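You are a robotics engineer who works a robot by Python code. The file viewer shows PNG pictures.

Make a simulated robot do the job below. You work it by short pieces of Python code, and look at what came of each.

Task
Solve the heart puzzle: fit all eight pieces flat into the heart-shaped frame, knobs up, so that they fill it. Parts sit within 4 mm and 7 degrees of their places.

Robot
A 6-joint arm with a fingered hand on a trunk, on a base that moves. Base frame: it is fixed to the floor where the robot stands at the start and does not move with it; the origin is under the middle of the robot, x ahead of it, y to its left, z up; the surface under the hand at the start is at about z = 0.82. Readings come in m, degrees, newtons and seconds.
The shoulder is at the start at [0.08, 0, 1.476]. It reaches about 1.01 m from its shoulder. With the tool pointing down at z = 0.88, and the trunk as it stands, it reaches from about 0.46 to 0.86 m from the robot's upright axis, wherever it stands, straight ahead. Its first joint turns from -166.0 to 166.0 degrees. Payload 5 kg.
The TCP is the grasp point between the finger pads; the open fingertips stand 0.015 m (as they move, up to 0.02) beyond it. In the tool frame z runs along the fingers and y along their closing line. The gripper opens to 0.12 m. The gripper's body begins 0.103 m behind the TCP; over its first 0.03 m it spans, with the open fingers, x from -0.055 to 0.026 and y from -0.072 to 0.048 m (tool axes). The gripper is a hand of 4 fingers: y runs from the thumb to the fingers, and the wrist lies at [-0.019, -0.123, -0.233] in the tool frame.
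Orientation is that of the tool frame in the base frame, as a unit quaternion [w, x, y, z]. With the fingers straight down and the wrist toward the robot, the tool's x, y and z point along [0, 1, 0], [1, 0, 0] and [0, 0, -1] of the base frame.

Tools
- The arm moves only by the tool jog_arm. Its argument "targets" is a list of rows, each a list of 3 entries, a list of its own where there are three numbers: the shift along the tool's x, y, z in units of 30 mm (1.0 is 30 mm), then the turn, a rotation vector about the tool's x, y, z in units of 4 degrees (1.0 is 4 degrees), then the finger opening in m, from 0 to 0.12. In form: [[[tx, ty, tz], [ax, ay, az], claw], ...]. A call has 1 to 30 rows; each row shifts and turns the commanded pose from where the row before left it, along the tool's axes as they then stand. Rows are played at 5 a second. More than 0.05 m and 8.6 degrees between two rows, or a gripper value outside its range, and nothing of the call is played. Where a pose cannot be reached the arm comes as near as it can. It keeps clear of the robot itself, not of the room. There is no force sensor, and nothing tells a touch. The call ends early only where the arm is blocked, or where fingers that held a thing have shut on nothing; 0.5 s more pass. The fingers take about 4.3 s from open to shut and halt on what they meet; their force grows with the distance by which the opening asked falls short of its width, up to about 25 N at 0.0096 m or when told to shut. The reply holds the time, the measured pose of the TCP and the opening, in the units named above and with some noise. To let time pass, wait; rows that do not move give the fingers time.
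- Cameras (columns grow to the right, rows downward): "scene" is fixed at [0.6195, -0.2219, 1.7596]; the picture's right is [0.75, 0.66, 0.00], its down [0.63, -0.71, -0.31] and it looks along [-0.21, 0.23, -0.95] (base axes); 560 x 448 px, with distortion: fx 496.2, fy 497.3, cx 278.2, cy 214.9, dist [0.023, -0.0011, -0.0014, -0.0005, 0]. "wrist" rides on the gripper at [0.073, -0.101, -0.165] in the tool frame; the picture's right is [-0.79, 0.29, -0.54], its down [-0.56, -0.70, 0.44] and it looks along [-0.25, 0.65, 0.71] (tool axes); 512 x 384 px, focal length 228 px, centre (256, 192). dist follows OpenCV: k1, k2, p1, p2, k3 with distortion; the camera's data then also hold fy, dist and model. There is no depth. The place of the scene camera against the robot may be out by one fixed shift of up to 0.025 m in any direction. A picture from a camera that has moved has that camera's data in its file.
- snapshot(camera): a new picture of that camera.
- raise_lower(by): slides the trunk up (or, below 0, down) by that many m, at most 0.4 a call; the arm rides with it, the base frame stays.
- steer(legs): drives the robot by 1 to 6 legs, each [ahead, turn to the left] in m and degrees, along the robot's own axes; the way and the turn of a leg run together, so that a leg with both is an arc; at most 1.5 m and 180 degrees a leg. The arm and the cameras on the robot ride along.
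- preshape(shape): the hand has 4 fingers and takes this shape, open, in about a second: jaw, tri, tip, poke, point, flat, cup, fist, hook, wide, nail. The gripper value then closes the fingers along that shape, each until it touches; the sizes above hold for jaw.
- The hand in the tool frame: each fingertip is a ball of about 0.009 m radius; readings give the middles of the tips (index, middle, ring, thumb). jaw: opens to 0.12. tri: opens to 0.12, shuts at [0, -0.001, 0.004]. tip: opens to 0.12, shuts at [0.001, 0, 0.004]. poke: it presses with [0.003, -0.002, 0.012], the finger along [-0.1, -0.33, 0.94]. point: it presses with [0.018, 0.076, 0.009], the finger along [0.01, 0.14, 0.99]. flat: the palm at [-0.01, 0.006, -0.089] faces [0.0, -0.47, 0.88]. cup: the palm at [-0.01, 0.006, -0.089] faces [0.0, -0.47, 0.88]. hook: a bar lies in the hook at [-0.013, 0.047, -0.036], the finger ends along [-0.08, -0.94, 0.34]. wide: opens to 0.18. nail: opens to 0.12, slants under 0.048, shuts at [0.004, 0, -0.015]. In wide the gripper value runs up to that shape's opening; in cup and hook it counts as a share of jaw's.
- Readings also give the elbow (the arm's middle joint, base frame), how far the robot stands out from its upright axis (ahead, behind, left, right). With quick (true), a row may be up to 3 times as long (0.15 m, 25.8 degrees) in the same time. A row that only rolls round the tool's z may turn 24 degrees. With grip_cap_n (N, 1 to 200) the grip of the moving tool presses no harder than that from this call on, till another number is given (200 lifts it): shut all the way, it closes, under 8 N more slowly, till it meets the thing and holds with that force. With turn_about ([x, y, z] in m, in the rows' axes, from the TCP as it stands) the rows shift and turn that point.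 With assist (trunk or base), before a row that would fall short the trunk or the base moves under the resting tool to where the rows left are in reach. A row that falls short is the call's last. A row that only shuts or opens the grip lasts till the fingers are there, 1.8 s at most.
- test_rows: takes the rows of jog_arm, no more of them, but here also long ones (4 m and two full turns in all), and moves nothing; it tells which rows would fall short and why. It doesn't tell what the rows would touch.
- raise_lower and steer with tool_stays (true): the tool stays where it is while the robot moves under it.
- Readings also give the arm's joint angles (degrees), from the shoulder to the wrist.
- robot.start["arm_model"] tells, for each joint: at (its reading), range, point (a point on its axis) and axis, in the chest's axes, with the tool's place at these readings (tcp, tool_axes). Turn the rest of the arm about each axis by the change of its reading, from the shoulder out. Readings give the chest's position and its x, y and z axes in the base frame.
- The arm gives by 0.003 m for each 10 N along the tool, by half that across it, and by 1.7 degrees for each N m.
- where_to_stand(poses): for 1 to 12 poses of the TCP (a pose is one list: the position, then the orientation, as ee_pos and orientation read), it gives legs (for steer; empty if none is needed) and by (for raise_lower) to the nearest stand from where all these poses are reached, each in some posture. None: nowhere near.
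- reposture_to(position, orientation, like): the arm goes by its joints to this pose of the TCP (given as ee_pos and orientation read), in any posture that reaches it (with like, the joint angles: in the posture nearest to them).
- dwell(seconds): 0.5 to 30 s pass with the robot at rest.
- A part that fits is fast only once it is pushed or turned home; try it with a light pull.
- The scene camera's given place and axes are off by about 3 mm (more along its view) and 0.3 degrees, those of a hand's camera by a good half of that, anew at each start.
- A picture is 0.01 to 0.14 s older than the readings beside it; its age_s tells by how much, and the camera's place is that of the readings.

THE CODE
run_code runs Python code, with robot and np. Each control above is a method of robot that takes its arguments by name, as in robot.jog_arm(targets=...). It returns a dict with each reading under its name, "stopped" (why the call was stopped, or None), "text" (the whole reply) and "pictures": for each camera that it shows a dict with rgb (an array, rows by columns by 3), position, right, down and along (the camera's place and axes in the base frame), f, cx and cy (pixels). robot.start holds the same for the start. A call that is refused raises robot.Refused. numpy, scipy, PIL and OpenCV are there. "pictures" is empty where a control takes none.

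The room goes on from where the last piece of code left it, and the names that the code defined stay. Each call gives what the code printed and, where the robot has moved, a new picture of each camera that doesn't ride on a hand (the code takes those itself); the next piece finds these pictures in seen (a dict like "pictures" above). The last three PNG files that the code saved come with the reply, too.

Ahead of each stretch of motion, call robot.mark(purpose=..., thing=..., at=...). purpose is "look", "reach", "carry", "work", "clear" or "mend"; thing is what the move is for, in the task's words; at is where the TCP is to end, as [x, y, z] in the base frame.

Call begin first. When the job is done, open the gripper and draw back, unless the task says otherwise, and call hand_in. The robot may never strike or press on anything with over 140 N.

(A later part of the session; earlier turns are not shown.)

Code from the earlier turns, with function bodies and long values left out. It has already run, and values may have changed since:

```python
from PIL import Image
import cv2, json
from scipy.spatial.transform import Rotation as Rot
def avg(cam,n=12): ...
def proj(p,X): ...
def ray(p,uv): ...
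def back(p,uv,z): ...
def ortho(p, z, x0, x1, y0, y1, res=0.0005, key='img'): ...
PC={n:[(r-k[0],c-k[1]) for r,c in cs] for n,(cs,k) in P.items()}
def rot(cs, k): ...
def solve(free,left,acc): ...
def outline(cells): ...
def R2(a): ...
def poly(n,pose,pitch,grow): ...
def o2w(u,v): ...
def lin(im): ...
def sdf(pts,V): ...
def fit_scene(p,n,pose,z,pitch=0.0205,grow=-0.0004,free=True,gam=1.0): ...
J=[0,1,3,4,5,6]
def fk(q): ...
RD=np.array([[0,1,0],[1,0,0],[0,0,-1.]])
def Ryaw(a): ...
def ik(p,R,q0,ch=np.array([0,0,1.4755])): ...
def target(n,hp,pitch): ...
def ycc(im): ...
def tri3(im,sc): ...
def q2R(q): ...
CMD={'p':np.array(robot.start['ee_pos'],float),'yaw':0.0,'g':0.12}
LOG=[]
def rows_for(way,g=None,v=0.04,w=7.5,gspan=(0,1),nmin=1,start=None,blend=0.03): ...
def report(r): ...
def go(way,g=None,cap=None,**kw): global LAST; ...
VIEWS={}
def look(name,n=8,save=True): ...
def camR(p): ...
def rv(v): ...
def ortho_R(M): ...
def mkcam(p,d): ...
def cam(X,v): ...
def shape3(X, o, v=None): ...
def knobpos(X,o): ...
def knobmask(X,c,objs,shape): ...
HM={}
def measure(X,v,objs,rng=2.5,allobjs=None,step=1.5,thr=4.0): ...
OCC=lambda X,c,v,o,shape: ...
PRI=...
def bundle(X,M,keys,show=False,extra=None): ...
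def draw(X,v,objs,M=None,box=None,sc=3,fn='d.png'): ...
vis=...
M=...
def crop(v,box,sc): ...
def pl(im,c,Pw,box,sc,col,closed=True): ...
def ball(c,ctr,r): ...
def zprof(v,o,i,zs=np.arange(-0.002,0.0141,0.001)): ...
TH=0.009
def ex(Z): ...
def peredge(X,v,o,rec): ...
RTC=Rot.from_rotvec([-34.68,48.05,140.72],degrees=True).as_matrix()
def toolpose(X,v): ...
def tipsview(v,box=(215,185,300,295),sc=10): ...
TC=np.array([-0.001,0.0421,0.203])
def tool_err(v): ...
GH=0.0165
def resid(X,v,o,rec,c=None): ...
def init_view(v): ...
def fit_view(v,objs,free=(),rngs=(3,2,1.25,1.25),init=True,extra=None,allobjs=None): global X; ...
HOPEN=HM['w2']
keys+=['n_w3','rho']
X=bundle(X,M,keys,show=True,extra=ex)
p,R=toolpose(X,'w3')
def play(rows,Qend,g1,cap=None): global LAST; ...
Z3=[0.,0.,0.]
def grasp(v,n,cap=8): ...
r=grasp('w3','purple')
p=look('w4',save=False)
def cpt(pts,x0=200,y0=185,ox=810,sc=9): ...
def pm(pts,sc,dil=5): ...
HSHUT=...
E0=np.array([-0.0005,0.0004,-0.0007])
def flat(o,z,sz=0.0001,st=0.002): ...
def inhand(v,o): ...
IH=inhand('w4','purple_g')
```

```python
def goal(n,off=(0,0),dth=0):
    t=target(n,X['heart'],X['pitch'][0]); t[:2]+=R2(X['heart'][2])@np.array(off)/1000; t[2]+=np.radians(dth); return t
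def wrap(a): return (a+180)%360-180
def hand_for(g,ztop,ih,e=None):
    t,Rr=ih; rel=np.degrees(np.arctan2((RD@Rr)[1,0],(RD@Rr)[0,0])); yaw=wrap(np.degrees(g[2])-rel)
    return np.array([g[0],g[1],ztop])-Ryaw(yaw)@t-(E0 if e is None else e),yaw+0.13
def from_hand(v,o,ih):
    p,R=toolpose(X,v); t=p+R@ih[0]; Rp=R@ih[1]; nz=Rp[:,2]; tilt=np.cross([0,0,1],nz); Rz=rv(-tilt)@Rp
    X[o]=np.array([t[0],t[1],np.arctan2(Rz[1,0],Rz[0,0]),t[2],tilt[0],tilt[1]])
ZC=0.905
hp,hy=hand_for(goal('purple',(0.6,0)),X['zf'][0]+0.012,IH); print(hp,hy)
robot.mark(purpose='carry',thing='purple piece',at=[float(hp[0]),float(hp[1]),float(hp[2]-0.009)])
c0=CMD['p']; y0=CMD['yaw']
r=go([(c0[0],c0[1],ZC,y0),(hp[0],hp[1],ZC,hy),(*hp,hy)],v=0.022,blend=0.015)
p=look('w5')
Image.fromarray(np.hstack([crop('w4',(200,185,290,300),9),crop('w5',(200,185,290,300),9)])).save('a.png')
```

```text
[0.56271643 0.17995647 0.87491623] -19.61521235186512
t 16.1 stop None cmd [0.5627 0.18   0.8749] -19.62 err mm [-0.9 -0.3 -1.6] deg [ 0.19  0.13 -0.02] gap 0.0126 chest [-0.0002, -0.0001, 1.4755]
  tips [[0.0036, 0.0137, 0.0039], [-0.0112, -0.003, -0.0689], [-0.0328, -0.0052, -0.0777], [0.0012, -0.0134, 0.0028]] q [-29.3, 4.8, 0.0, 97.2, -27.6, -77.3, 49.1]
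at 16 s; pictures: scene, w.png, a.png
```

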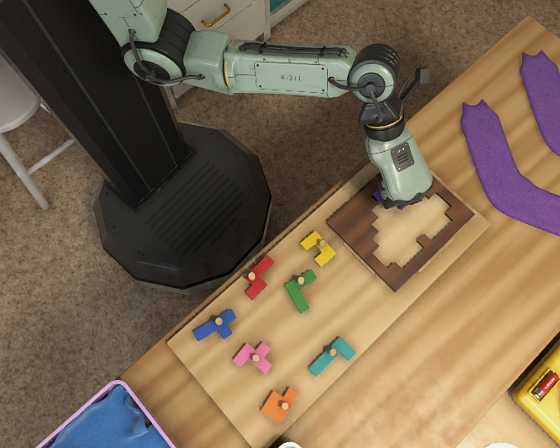

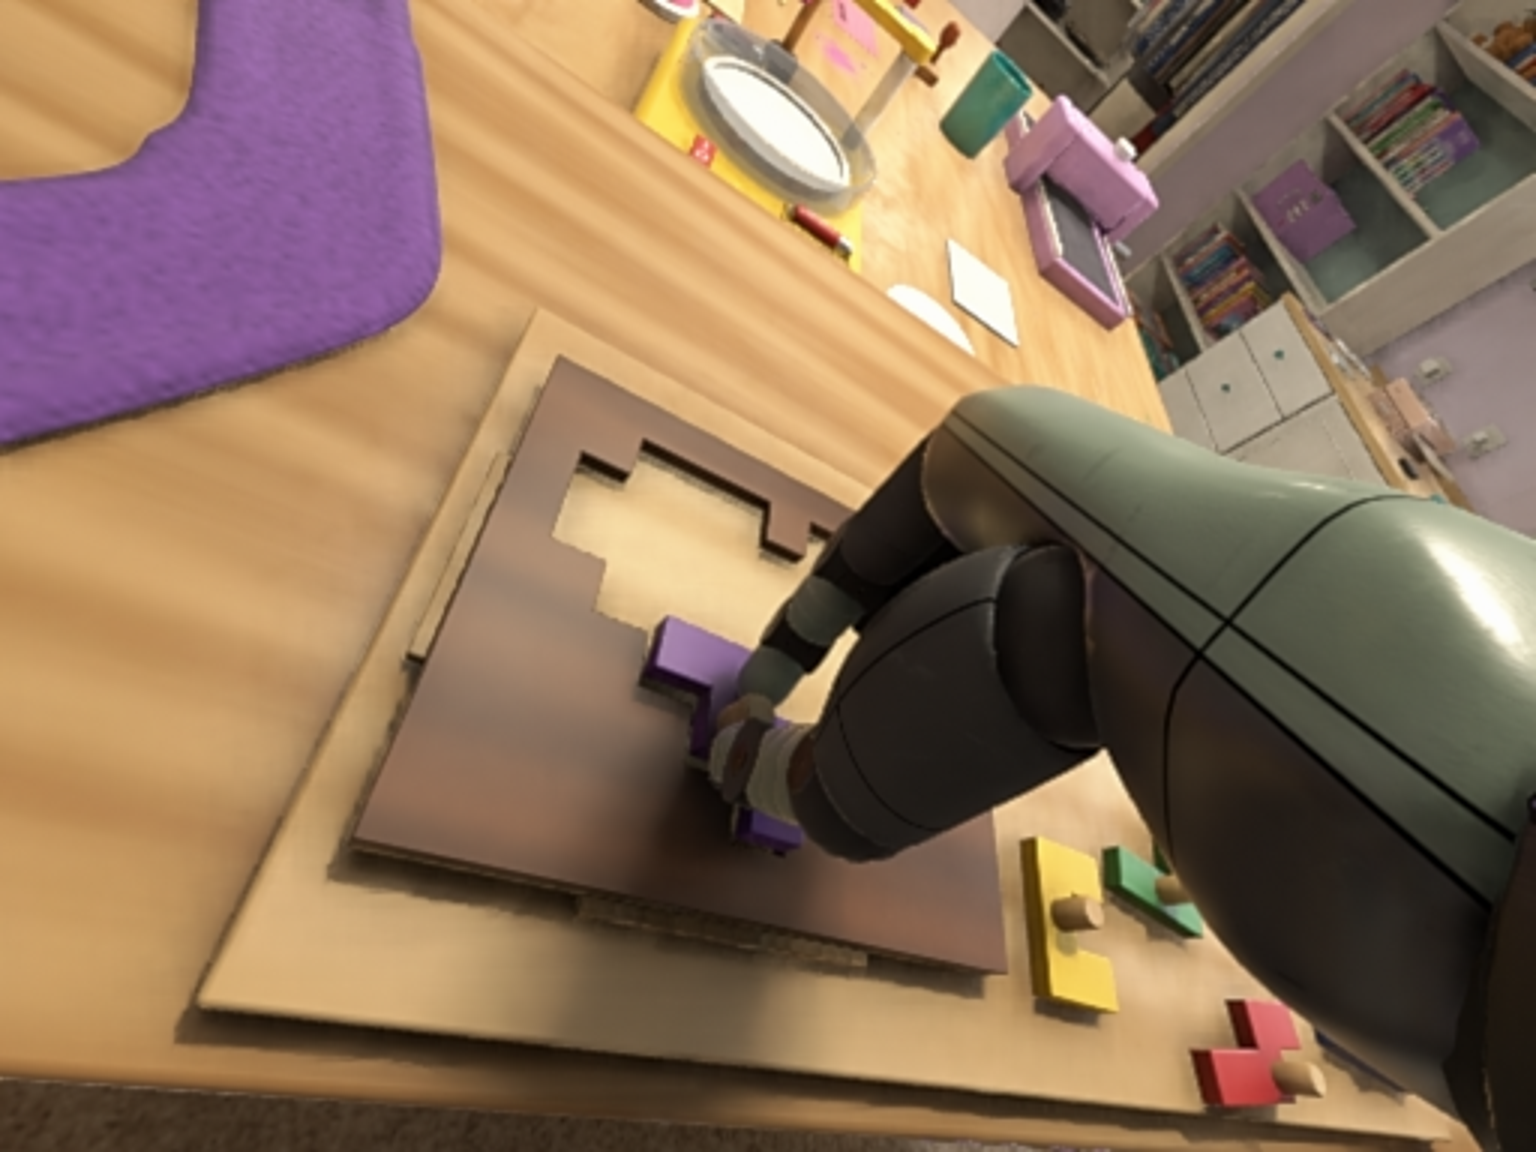

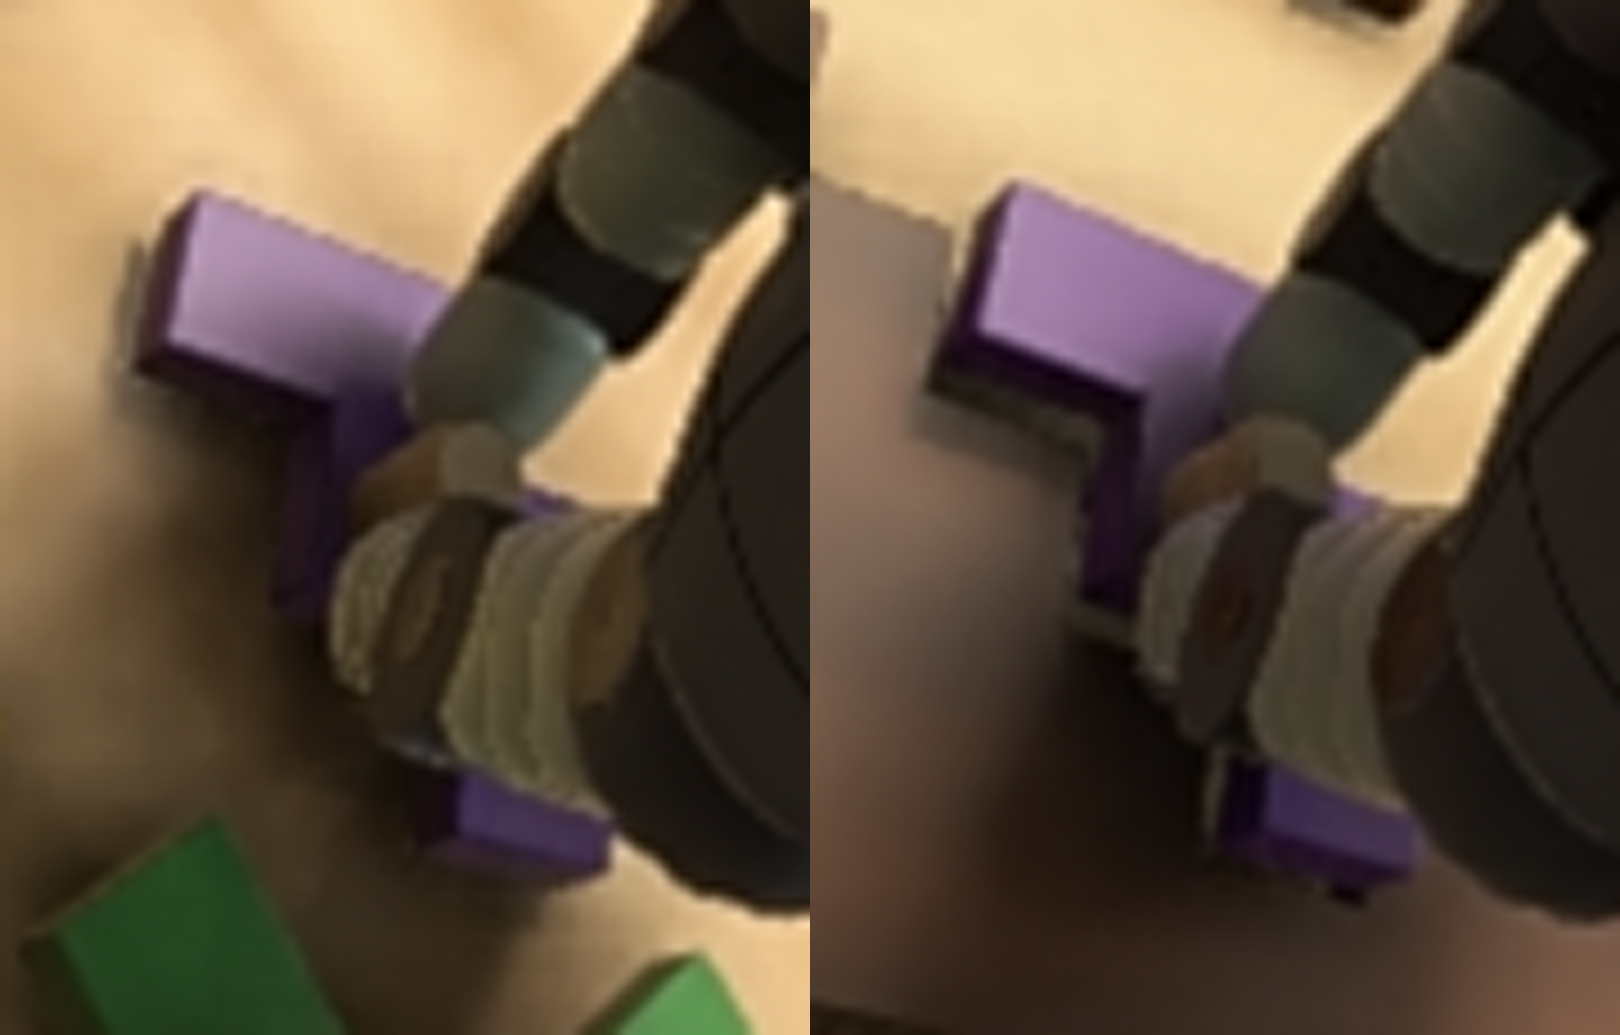

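```python
def held_prior(v,o,ih,sp=(0.0004,0.0004,0.00025),sr=1.2):
    g0=ih[0]+ih[1]@[0,0,0.012]
    def f(Z):
        p,R=toolpose(Z,v); x=Z[o]; Rp=rv([x[4],x[5],0])@rv([0,0,x[2]])
        g=R.T@(np.array([x[0],x[1],x[3]])+Rp@[0,0,0.012]-p); dr=cv2.Rodrigues(R.T@Rp@ih[1].T)[0].ravel()
        return np.r_[(g-g0)/sp,dr/np.radians(sr)]
    return f
OCCL={}
def OCC(X,c,v,o,shape):
    m=np.zeros(shape,np.uint8)
    if o=='outer' and not OCCL.get(v): return m
    zo=shape3(X,o)[:,2].mean()
    for q in OCCL.get(v,[]):
        if q==o: continue
        V=shape3(X,q); h=min(TH,V[:,2].mean()-zo)
        if h<0.0015: continue
        A=proj(c,V); B=proj(c,V-[0,0,h]); f=lambda P_:cv2.fillPoly(m,[np.round(P_*8).astype(np.int32)],1,shift=3)
        f(A); f(B)
        for i in range(len(A)): f(np.array([A[i-1],A[i],B[i],B[i-1]]))
    return cv2.dilate(m,np.ones((3,3),np.uint8))
def offs(o,n=None):
    n=n or o.split('_')[0]; g=goal(n); x=X[o]; V=shape3(X,o)
    nz=rv([x[4],x[5],0])[:,2] if len(x)==6 else np.array([0,0,1.]); b=knobpos(X,o)-nz*TH
    d=R2(-X['heart'][2])@(b[:2]-g[:2])*1000; dth=wrap(np.degrees(x[2]-g[2]))
    cen=np.mean([(-r,-c) for r,c in PC[n]],0)*0.02; dc=R2(-X['heart'][2])@(b[:2]+R2(x[2])@cen-g[:2]-R2(g[2])@cen)*1000
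    print(o,'offset(frame axes) knob',np.round(d,2),'centroid',np.round(dc,2),'yaw',round(dth,2),'top over seated',np.round([(V[:,2].min()-X['zi'][0])*1000,(knobpos(X,o)[2]-X['zi'][0])*1000,(V[:,2].max()-X['zi'][0])*1000],2),'tilt',np.round(np.degrees(x[4:]),2))
    return b,dth
HM['w5']=HSHUT; init_view('w5'); from_hand('w5','purple_h',IH); OCCL['w5']=['purple_h']
fit_view('w5',['heart','outer','yellow','green','purple_h'],['purple_h'],extra=held_prior('w5','purple_h',IH))
tool_err('w5'); IH2=inhand('w5','purple_h'); offs('purple_h'); peredge(X,'w5','purple_h',M['w5']['purple_h']); peredge(X,'w5','heart',M['w5']['heart']); peredge(X,'w5','outer',M['w5']['outer'])
draw(X,'w5',vis['w5']+['red'],M['w5'],box=(110,110,450,380),sc=5,fn='a.png');
```

```text
n_w5 [-0.1  -0.95 -0.36 -0.3   1.58  1.49] +- [0.31 0.22 0.11 0.79 1.13 0.32]
purple_h [ 5.6519e+02  1.8072e+02 -1.1764e+02  8.5739e+02  1.8790e+01  4.6000e-01] +- [ 0.13  0.19  8.44  0.27 16.81  8.63]
w5 {'heart': (140, 0.3), 'outer': (190, 0.15), 'yellow': (70, 0.14), 'green': (29, 0.18), 'purple_h': (53, 0.16)}
w5 seen tcp [562.9 180.1 874.2] seen-cmd [ 0.2   0.12 -0.67] [0.16 0.12 0.09] seen-read [1.11 0.38 0.95]
purple_h in tool [ 1.34  1.98 16.85] normal [-0.9   0.22] yaw 12.78
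purple_h offset(frame axes) knob [1.48 0.41] centroid [1.43 0.36] yaw -0.83 top over seated [8.51 9.09 9.61] tilt [1.08 0.03]
   purple_h 3 17 side -4.7 grad 48 res 0.01 sd 0.10
   purple_h 4 9 side 3.1 grad -64 res -0.11 sd 0.18
   purple_h 5 10 side 4.4 grad -66 res 0.06 sd 0.02
   purple_h 6 7 side 3.9 grad -18 res 0.18 sd 0.20
   purple_h 8 1 side 4.8 grad -27 res 0.45 sd 0.00
   purple_h 9 9 side 3.0 grad -20 res -0.03 sd 0.08
   heart 0 2 side -4.4 grad 19 res 0.04 sd 0.18
   heart 1 3 side -3.4 grad 15 res 0.04 sd 0.04
   heart 2 1 side -3.6 grad -8 res -1.17 sd 0.00
   heart 3 10 side -4.0 grad -10 res 0.29 sd 0.45
   heart 4 8 side -2.9 grad -15 res -0.22 sd 0.61
   heart 5 10 side -4.5 grad 42 res -0.10 sd 0.15
   heart 6 8 side -2.0 grad 38 res -0.20 sd 0.10
   heart 7 10 side -4.9 grad 39 res -0.10 sd 0.11
   heart 8 17 side -1.1 grad 15 res 0.04 sd 0.30
   heart 9 9 side 5.3 grad -74 res -0.01 sd 0.02
   heart 10 5 side -1.8 grad -20 res 0.16 sd 0.31
   heart 11 29 side 5.1 grad -71 res -0.17 sd 0.02
   heart 12 5 side 3.3 grad -70 res -0.13 sd 0.07
   heart 13 7 side 4.7 grad -66 res -0.07 sd 0.03
   heart 14 5 side -3.7 grad -12 res 0.00 sd 0.25
   heart 15 3 side 4.7 grad -61 res -0.09 sd 0.01
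   heart 27 8 side -2.6 grad -8 res 0.08 sd 0.24
   outer 0 27 side -6.0 grad 32 res 0.14 sd 0.16
   outer 1 65 side -5.2 grad 50 res -0.08 sd 0.10
   outer 3 98 side 1.8 grad -29 res 0.03 sd 0.14
at 16 s; pictures: a.png
```

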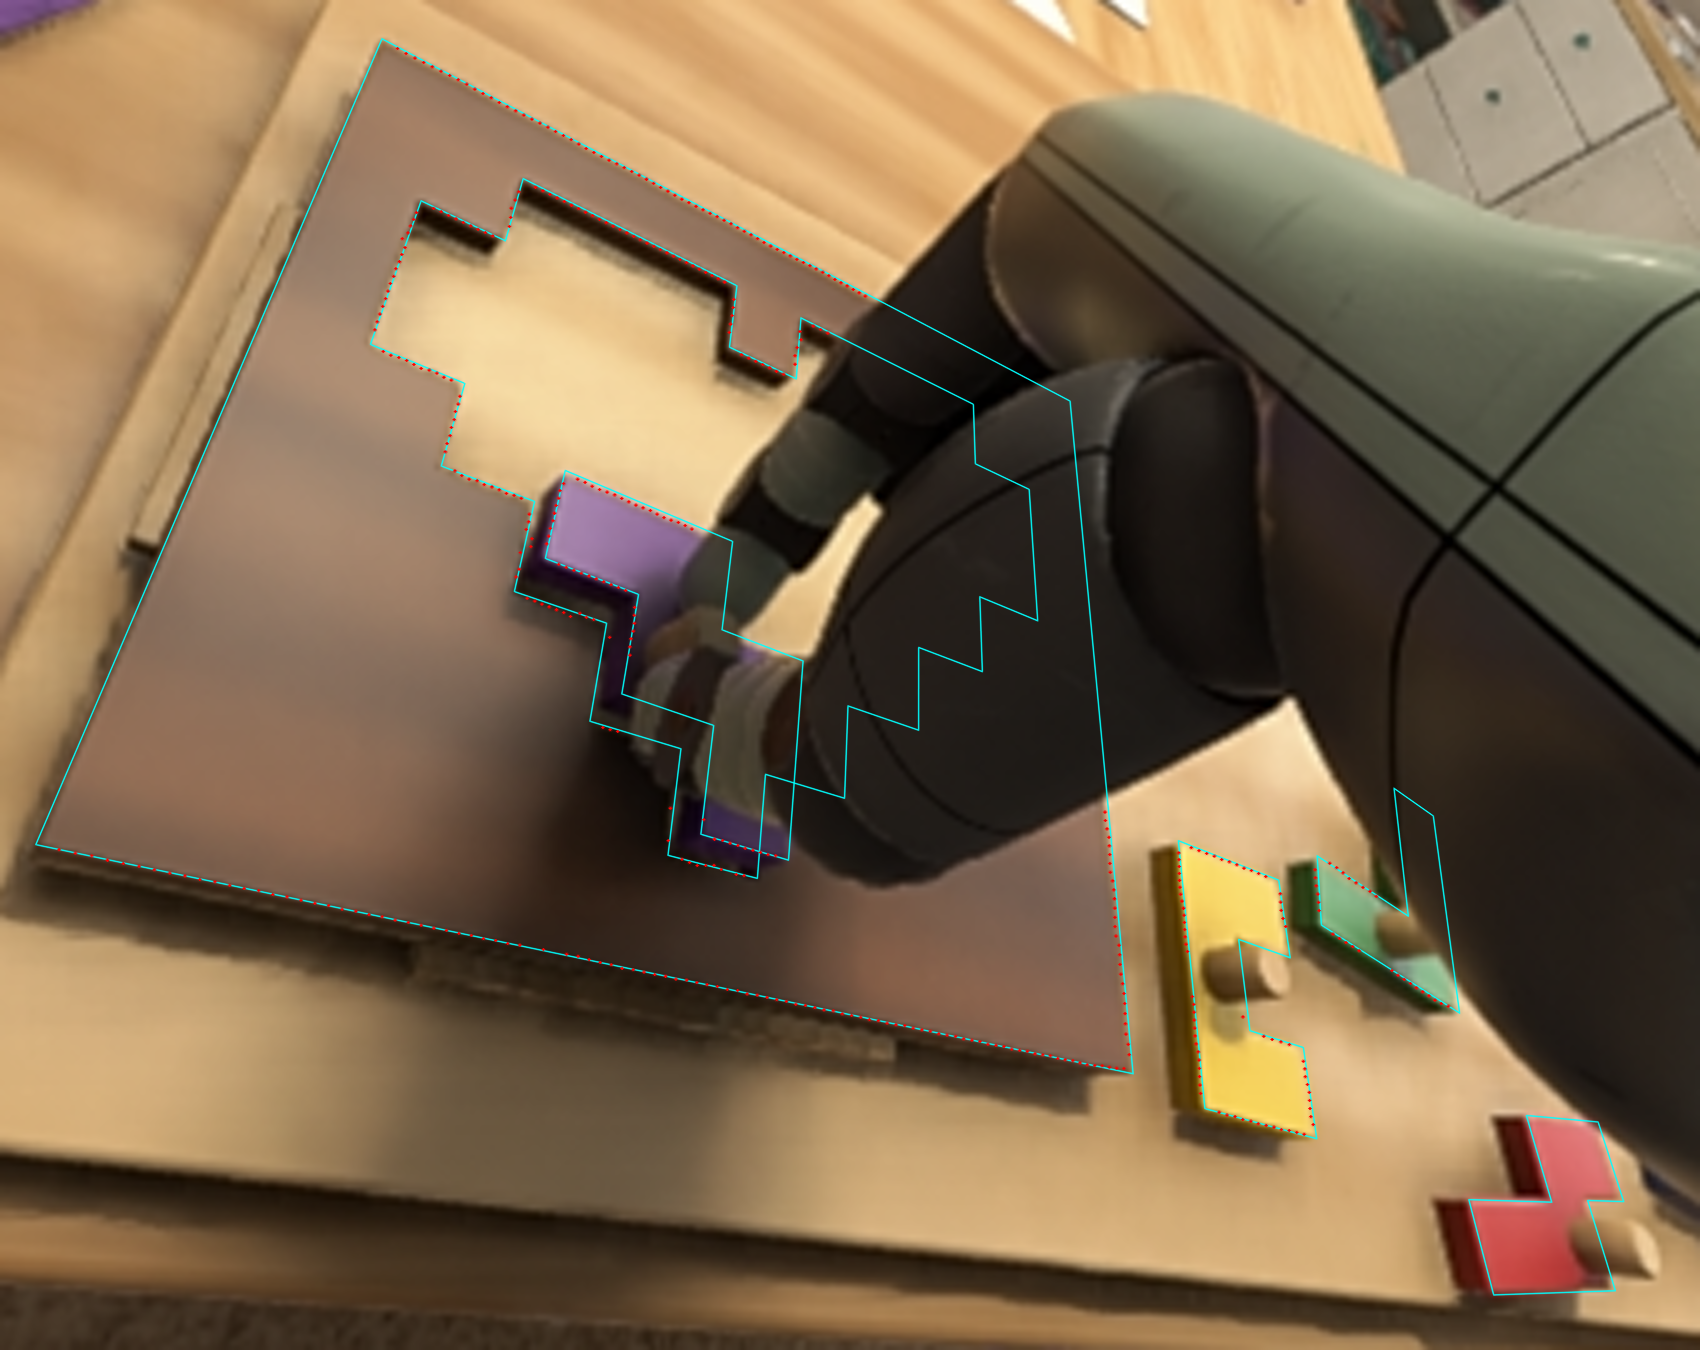

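```python
def aim(v,o,off,h,dth=0):
    # command pose that brings the held piece (seen in view v) to goal+off, top h mm over seated
    n=o.split('_')[0]; g=goal(n,off,dth); x=X[o]; cm=VIEWS[v]['cmd']; p,R=toolpose(X,v)
    b=knobpos(X,o)-rv([x[4],x[5],0])[:,2]*TH; da=wrap(np.degrees(g[2]-x[2]))
    pn=g[:2]-R2(np.radians(da))@(b[:2]-p[:2])
    return (*(cm['p'][:2]+pn-p[:2]),cm['p'][2]+X['zi'][0]+h/1000-x[3],cm['yaw']+da)
def steps(pts,g=None):
    rows=[]; cur=np.array([*CMD['p'],CMD['yaw']])
    for q in pts:
        q=np.array(q,float); t=Ryaw(cur[3]).T@(q[:3]-cur[:3])/0.03
        rows.append([[float(x) for x in t],[0.,0.,float(-(q[3]-cur[3])/4)],float(CMD['g'] if g is None else g)]); cur=q
    return rows,cur
def held_view(v,n,others,ih,sp=(0.0004,0.0004,0.00025),sr=1.2,rngs=(3,2,1.25,1.25),box=(170,170,340,330),sc=5,free=(),new=True):
    if new: look(v,save=False)
    o=n+'_h'; HM[v]=HSHUT; init_view(v); from_hand(v,o,ih); OCCL[v]=[o]+[q for q in others if q.endswith('_p')]
    fit_view(v,['heart','outer',o]+others,[o]+list(free),extra=held_prior(v,o,ih,sp,sr),rngs=rngs)
    tool_err(v); r=inhand(v,o); offs(o)
    Image.fromarray(np.hstack([crop(v,box,sc),draw(X,v,vis[v],M[v],box,sc,None)])).save('a.png'); return r
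A=lambda off,h: aim('w5','purple_h',off,h)
rows,q=steps([A((0.8,0.05),8.3),A((0.6,0),7.2),A((0.6,0),5.5),A((0.6,0),3.5)])
play(rows,q,0.0)
IH3=held_view('w6','purple',['yellow','green'],IH2)
```

```text
t 17.0 stop None cmd [0.5618 0.1796 0.8693] -18.79 err mm [-2.2  0.4 -0.1] deg [ 0.16 -0.03 -0.34] gap 0.0129 chest [-0.0005, -0.0005, 1.4755]
  tips [[0.0036, 0.0137, 0.0039], [-0.0112, -0.003, -0.0689], [-0.0328, -0.0052, -0.0777], [0.0016, -0.0117, 0.0033]] q [-29.4, 4.5, 0.0, 96.9, -27.5, -76.5, 49.1]
n_w6 [ 1.05 -0.37  0.28  2.06  1.85  1.35] +- [0.33 0.22 0.11 0.78 1.18 0.32]
purple_h [ 563.81  181.05 -110.95  853.81   12.93   -3.88] +- [ 0.13  0.19  8.45  0.27 16.91  8.82]
w6 {'heart': (108, 0.17), 'outer': (192, 0.14), 'purple_h': (53, 0.17), 'yellow': (66, 0.24), 'green': (24, 0.4)}
w6 seen tcp [561.3 180.7 870.5] seen-cmd [-0.47  1.1   1.22] [ 0.08  0.01 -0.28] seen-read [1.74 0.7  1.35]
purple_h in tool [ 1.12  2.24 16.74] normal [-0.7  0. ] yaw 12.71
purple_h offset(frame axes) knob [0.13 0.55] centroid [0.1  0.52] yaw -0.45 top over seated [5.05 5.51 5.98] tilt [ 0.74 -0.22]
at 17 s; pictures: scene, a.png
```

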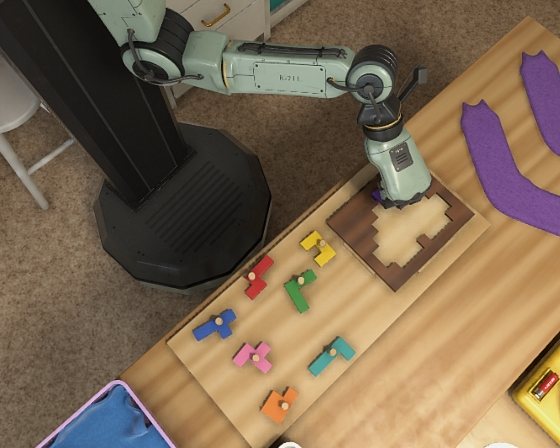

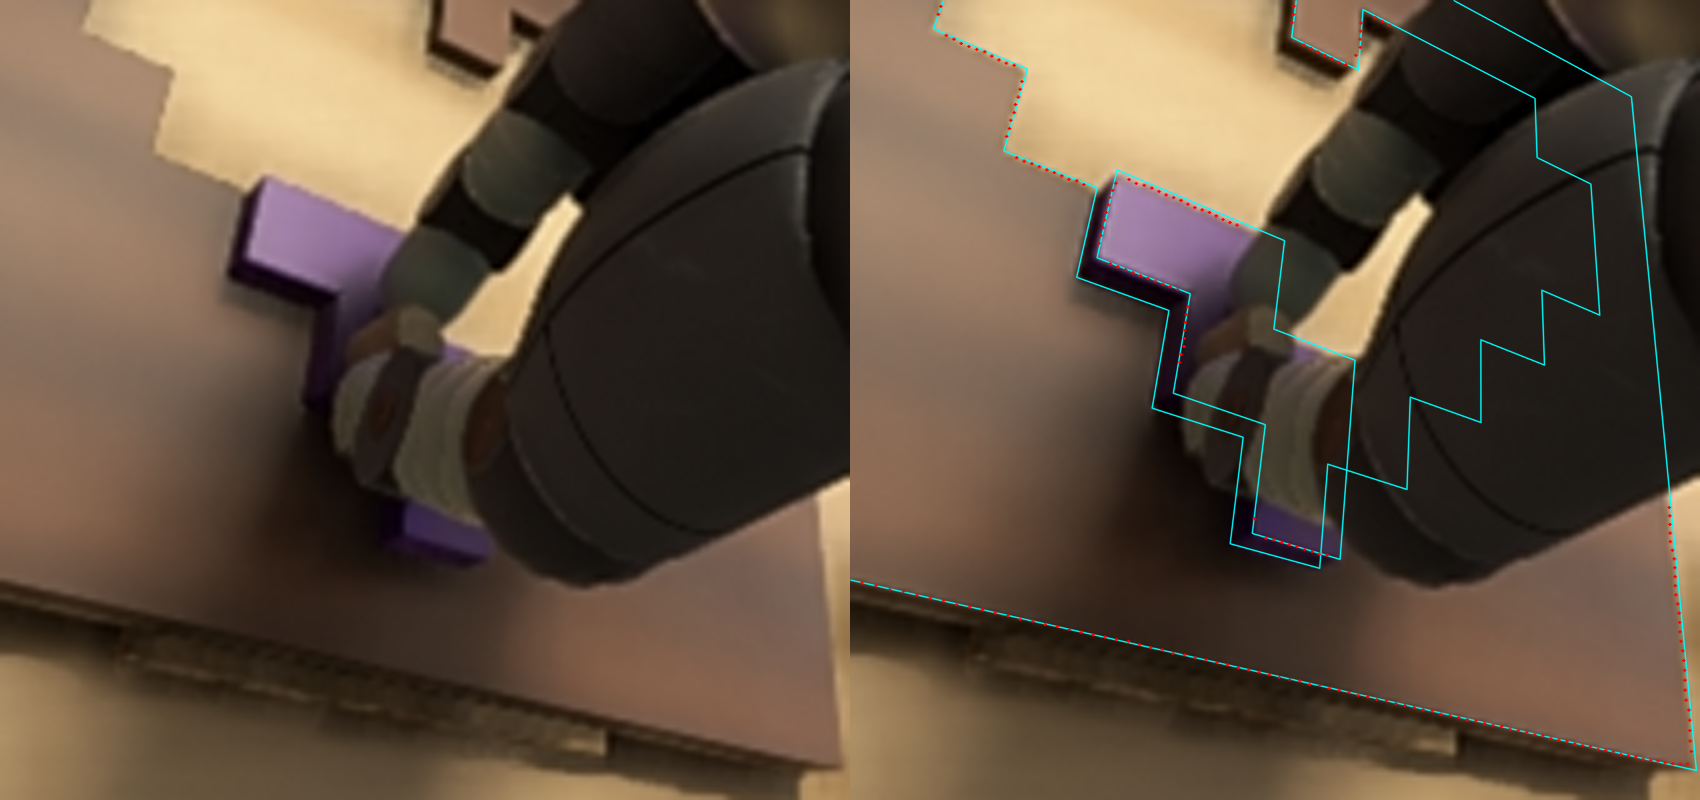

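```python
np.set_printoptions(suppress=True,linewidth=160)
def qof(p,R,q0): return ik(np.array(p),R,np.array(q0))[0]
for v in ('w1','w2','w3','w4','w5','w6'):
    V=VIEWS[v]; q0=np.array(V['read']['joint angles'])[J]; qc=qof(V['cmd']['p'],Ryaw(V['cmd']['yaw']),q0); qs=qof(*toolpose(X,v),q0)
    qu=qof(V['cmd']['p']+[0,0,0.005],Ryaw(V['cmd']['yaw']),q0)
    print(v,'cmd',np.round(qc,2),'\n    seen-cmd',np.round(qs-qc,2),'read-cmd',np.round(q0-qc,2),'dq for 5mm down',np.round(qc-qu,2))
print(LAST['text'])
```

```text
w1 cmd [ -6.26   7.28 109.99   2.28 -80.35  -3.37] 
    seen-cmd [ 0.05 -0.11  0.04  0.18  0.05  0.21] read-cmd [ 0.06 -0.18  0.01  0.12  0.15  0.27] dq for 5mm down [ 0.   -0.26 -0.57  0.01  0.82 -0.03]
w2 cmd [  8.    11.94  87.67  14.36 -65.38 -23.97] 
    seen-cmd [-0.05  0.12 -0.27 -0.03 -0.15  0.2 ] read-cmd [-0.1   0.06 -0.27 -0.16 -0.02  0.27] dq for 5mm down [ 0.   -0.04 -0.78  0.09  0.8  -0.22]
w3 cmd [ 12.13   3.69  96.65  16.71 -67.18 -28.03] 
    seen-cmd [ 0.03 -0.05 -0.03  0.04 -0.    0.13] read-cmd [ 0.07 -0.09 -0.05 -0.01  0.18  0.13] dq for 5mm down [ 0.   -0.05 -0.78  0.1   0.79 -0.26]
w4 cmd [ 12.08   3.7   96.18  16.74 -66.72 -28.13] 
    seen-cmd [ 0.08 -0.15  0.14  0.04  0.    0.1 ] read-cmd [ 0.12 -0.2   0.02 -0.04  0.12  0.13] dq for 5mm down [ 0.   -0.05 -0.78  0.1   0.8  -0.26]
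w5 cmd [-29.38   4.9   97.39 -27.72 -77.56  49.04] 
    seen-cmd [ 0.13  0.03 -0.09  0.27  0.11 -0.14] read-cmd [ 0.08 -0.1  -0.19  0.12  0.26  0.06] dq for 5mm down [ 0.   -0.08 -0.75 -0.08  0.73  0.39]
w6 cmd [-29.21   4.54  96.9  -27.4  -76.34  48.55] 
    seen-cmd [-0.19  0.07  0.13 -0.11 -0.37  0.35] read-cmd [-0.19 -0.04  0.   -0.1  -0.16  0.55] dq for 5mm down [ 0.   -0.07 -0.76 -0.09  0.73  0.39]
clock: 17.0
ee_pos: [0.5596, 0.18, 0.8692]
orientation: [-0.001, 0.815, 0.58, 0.001]
finger_gap: 0.0129
shape: tip
fingertips: [[0.0036, 0.0137, 0.0039], [-0.0112, -0.003, -0.0689], [-0.0328, -0.0052, -0.0777], [0.0016, -0.0117, 0.0033]]
joint angles: [-29.4, 4.5, 0.0, 96.9, -27.5, -76.5, 49.1]
elbow: [0.1442, 0.0366, 1.0715]
joints allow a turn about the tool's z of: [80.0, -210.0]
trunk travel left (down, up): [-0.755, 0.085]
robot x, y, heading: [0.0001, -0.0027, -0.0]
stands out: [0.613, 0.296, 0.338, 0.338]
chest position: [-0.0005, -0.0005, 1.4755]
chest axes: [[1.0, -0.0001, 0.0001], [0.0001, 1.0, 0.0002], [-0.0001, -0.0002, 1.0]]
at 17 s; pictures: none, as the robot has not moved
```

```python
def rel(dx,dy,dz,da=0,base=None):
    b=base or CMD; return (*(b['p'][:2]+R2(X['heart'][2])@[dx/1000,dy/1000]),b['p'][2]+dz/1000,b['yaw']+da)
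def jerr(v):
    V=VIEWS[v]; q0=np.array(V['read']['joint angles'])[J]; ch=np.array([0,0,V['read']['chest position'][2]])
    qc=ik(V['cmd']['p'],Ryaw(V['cmd']['yaw']),q0,ch)[0]; qs=ik(*toolpose(X,v),q0,ch)[0]
    print(v,'qcmd',np.round(qc,2),'seen-cmd',np.round(qs-qc,2),'read-cmd',np.round(q0-qc,2)); return qc,qs
rows,q=steps([rel(0.25,-0.45,0.5),rel(0.45,-0.9,0.6),rel(0.5,-1.4,0.4)])
play(rows,q,0.0)
IH4=held_view('w7','purple',['yellow','green'],IH3); jerr('w7');
```

```text
t 17.7 stop None cmd [0.5622 0.1782 0.8697] -18.79 err mm [-0.4  0.  -1.5] deg [ 0.19  0.13 -0.34] gap 0.013 chest [-0.0001, -0.0001, 1.4754]
  tips [[0.0036, 0.0137, 0.0039], [-0.0112, -0.003, -0.0689], [-0.0328, -0.0052, -0.0777], [0.0016, -0.0117, 0.0033]] q [-29.2, 4.4, 0.0, 96.9, -27.4, -76.4, 48.9]
n_w7 [-0.85  0.68 -0.33  1.14 -0.59  0.23] +- [0.32 0.22 0.11 0.78 1.17 0.32]
purple_h [ 564.03  180.11 -103.12  853.24   20.49    1.66] +- [ 0.13  0.19  8.37  0.27 16.8   8.59]
w7 {'heart': (110, 0.16), 'outer': (192, 0.15), 'purple_h': (54, 0.16), 'yellow': (68, 0.22), 'green': (24, 0.33)}
w7 seen tcp [561.5 179.5 870. ] seen-cmd [-0.66  1.31  0.23] [ 0.19  0.11 -0.22] seen-read [-0.3   1.27  1.75]
purple_h in tool [ 1.39  2.22 16.71] normal [-0.93  0.31] yaw 13.1
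purple_h offset(frame axes) knob [ 0.38 -0.3 ] centroid [ 0.38 -0.3 ] yaw 0.0 top over seated [4.31 4.94 5.5 ] tilt [1.17 0.1 ]
w7 qcmd [-29.01   4.49  97.04 -27.31 -76.33  48.33] seen-cmd [-0.13  0.06  0.02  0.07 -0.25  0.32] read-cmd [-0.19 -0.09 -0.14 -0.09 -0.07  0.57]
at 18 s; pictures: scene, a.png
```

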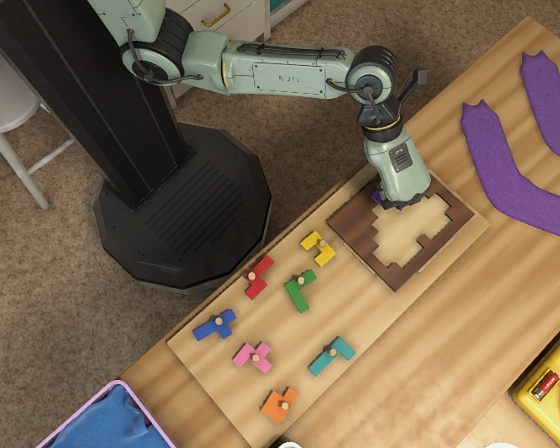

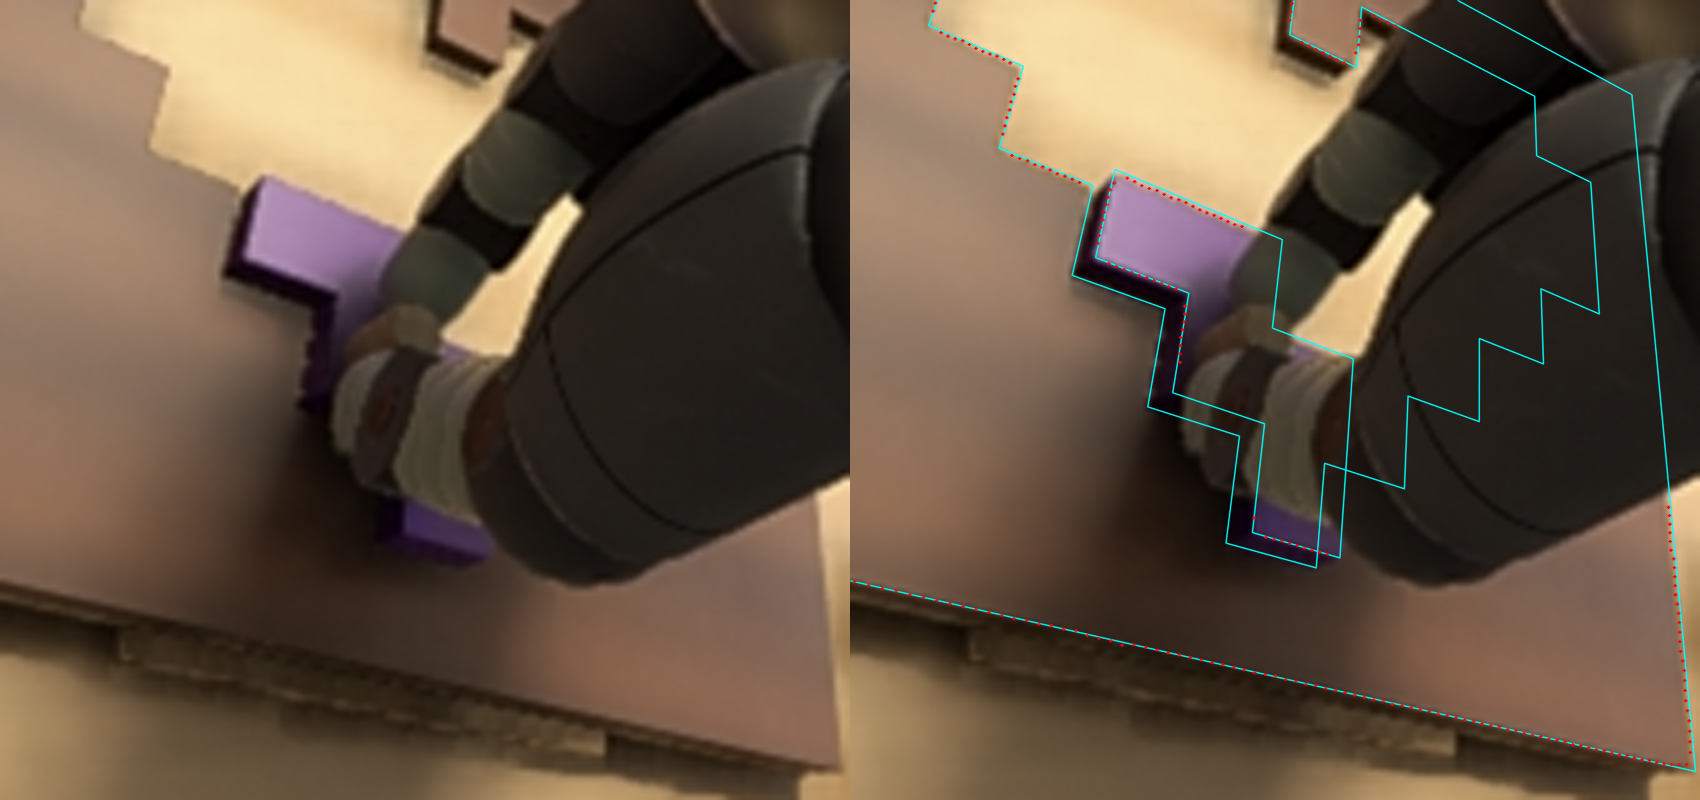

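```python
rows,q=steps([rel(0,0.1,-1.2),rel(0,0.3,-2.8),rel(-0.2,0.4,-4.2),rel(-0.5,0.4,-4.6)])
play(rows,q,0.0)
IH5=held_view('w8','purple',['yellow','green'],IH4); jerr('w8');
```

```text
t 18.7 stop None cmd [0.5617 0.1786 0.8651] -18.79 err mm [-1.5  0.2 -2.2] deg [ 0.09  0.07 -0.34] gap 0.013 chest [-0.0002, -0.0001, 1.4755]
  tips [[0.0036, 0.0137, 0.0039], [-0.0112, -0.003, -0.0689], [-0.0328, -0.0052, -0.0777], [0.0016, -0.0117, 0.0033]] q [-29.2, 4.4, 0.0, 96.1, -27.5, -75.7, 49.2]
n_w8 [-0.09  0.26  0.    0.78 -0.36  0.09] +- [0.32 0.21 0.11 0.76 1.17 0.32]
purple_h [563.9  179.97 -96.59 847.89  17.63   9.47] +- [ 0.13  0.18  8.09  0.27 16.43  8.57]
w8 {'heart': (112, 0.18), 'outer': (193, 0.14), 'purple_h': (56, 0.1), 'yellow': (71, 0.22), 'green': (12, 0.1)}
w8 seen tcp [561.5 179.4 864.6] seen-cmd [-0.19  0.76 -0.57] [ 0.09  0.13 -0.26] seen-read [1.31 0.57 1.66]
purple_h in tool [ 1.33  2.1  16.67] normal [-0.73  0.69] yaw 13.51
purple_h offset(frame axes) knob [ 0.2  -0.49] centroid [ 0.22 -0.46] yaw 0.38 top over seated [-1.01 -0.41 -0.04] tilt [1.01 0.54]
w8 qcmd [-29.1    4.41  96.35 -27.43 -75.69  48.77] seen-cmd [-0.08  0.12 -0.18 -0.   -0.17  0.33] read-cmd [-0.1  -0.01 -0.25 -0.07 -0.01  0.43]
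at 19 s; pictures: scene, a.png
```

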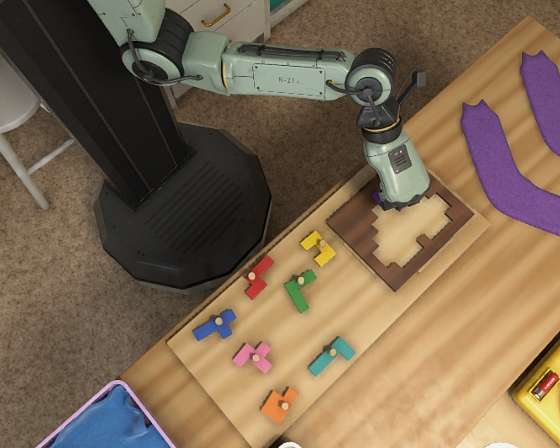

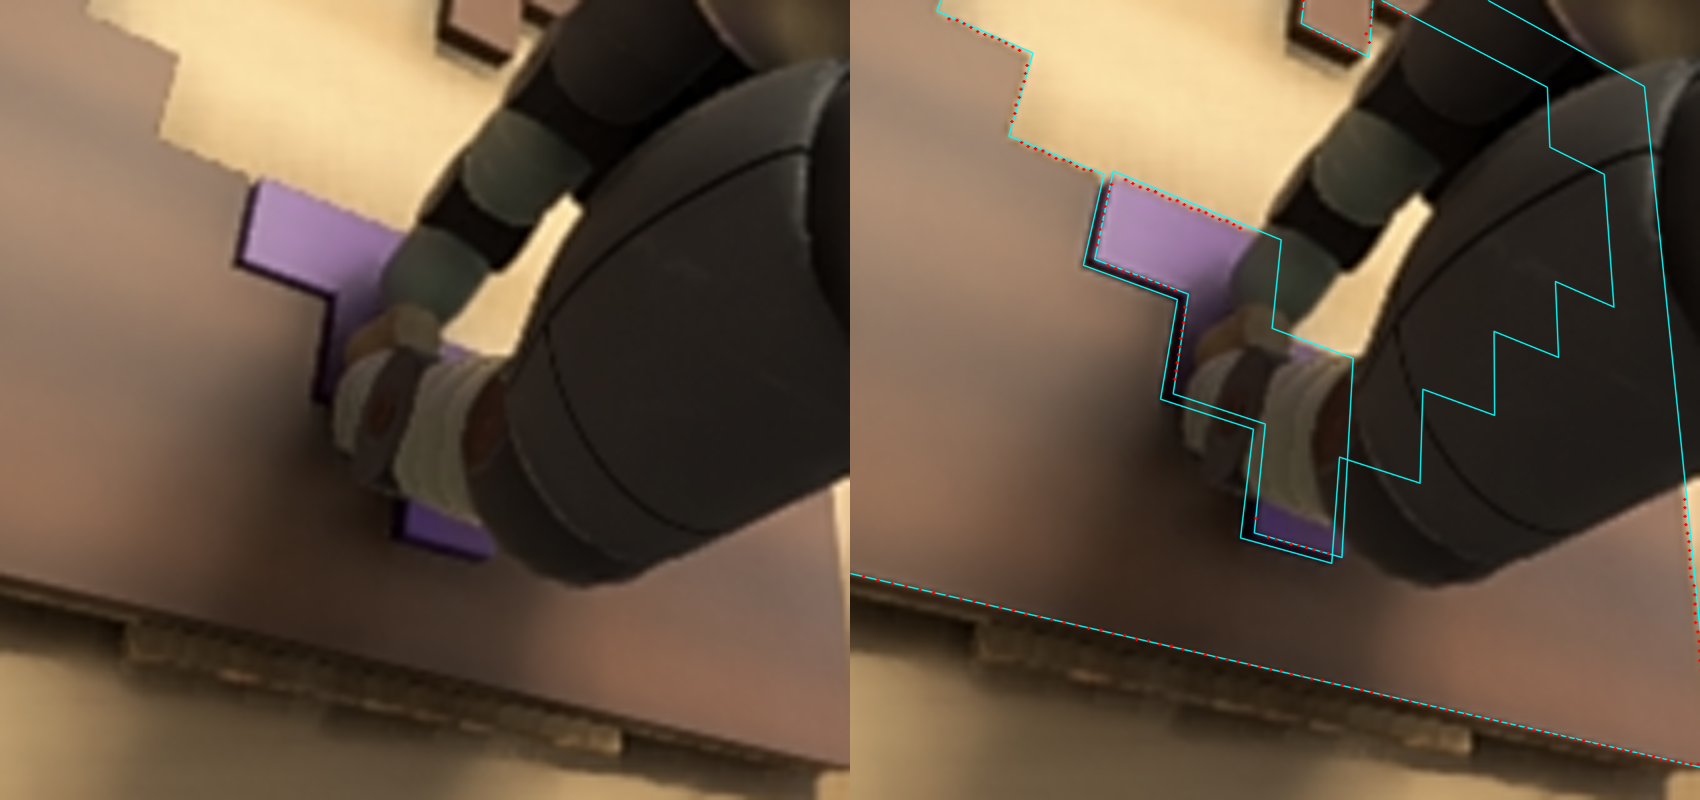

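```python
rows,q=steps([rel(-0.8,0.3,-0.3)])
GO=0.026
robot.mark(purpose='clear',thing='purple piece',at=[float(q[0]),float(q[1]),0.9])
play(rows+[[Z3,Z3,0.0],[Z3,Z3,GO]],q,GO)
def placed_view(v,n,others,box=(170,170,340,330),sc=5,free=(),new=True):
    if new: look(v,save=False)
    o=n+'_p'; HM[v]=HOPEN|pm(cpt([(1160,640),(1230,560),(1450,560),(1450,700)]),3); X[o]=np.r_[goal(n),X['zi'],0,0]; OCCL[v]=[o]+[q for q in others if q.endswith('_p')]
    fl=[flat(o,X['zi'][0],0.0005,0.002)]+[flat(q,X['zi'][0],0.0001,0.002) for q in free]
    p0={q:X[q][:3].copy() for q in free}
    fit_view(v,['heart','outer',o]+others,[o]+list(free),extra=lambda Z:np.concatenate([f(Z) for f in fl]+[(Z[q][:3]-p0[q])/[.0005,.0005,.015] for q in free]),rngs=(2.5,1.5,1.25,1.25))
    tool_err(v); offs(o)
    for q in free: offs(q)
    Image.fromarray(np.hstack([crop(v,box,sc),draw(X,v,vis[v],M[v],box,sc,None)])).save('a.png')
placed_view('w9','purple',['yellow','green'])
```

```text
t 20.6 stop None cmd [0.5609 0.179  0.8648] -18.79 err mm [ 1.1  0.9 -2.2] deg [ 0.19  0.13 -0.34] gap 0.0283 chest [-0.0003, -0.0001, 1.4755]
  tips [[0.001, 0.0214, 0.0051], [-0.0106, -0.0044, -0.058], [-0.0333, -0.0085, -0.0658], [-0.0002, -0.0227, 0.0036]] q [-29.3, 4.4, 0.0, 96.1, -27.6, -75.7, 49.4]
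n_w9 [-0.34  0.33 -0.78 -0.77  0.03  1.64] +- [0.32 0.21 0.11 0.78 1.19 0.32]
purple_p [ 562.97  180.93 -112.98  848.3     0.13    0.36] +- [0.27 0.26 5.27 0.46 2.   1.98]
w9 {'heart': (104, 0.16), 'outer': (185, 0.14), 'purple_p': (50, 0.11), 'yellow': (68, 0.17), 'green': (10, 0.09)}
w9 seen tcp [561.  180.2 864.4] seen-cmd [ 0.11  1.16 -0.4 ] [ 0.12  0.11 -0.29] seen-read [-0.95  0.25  1.83]
purple_p offset(frame axes) knob [-0.73  0.22] centroid [-0.77  0.18] yaw -0.56 top over seated [-0.01 -0.    0.01] tilt [0.01 0.02]
at 21 s; pictures: scene, a.png
```

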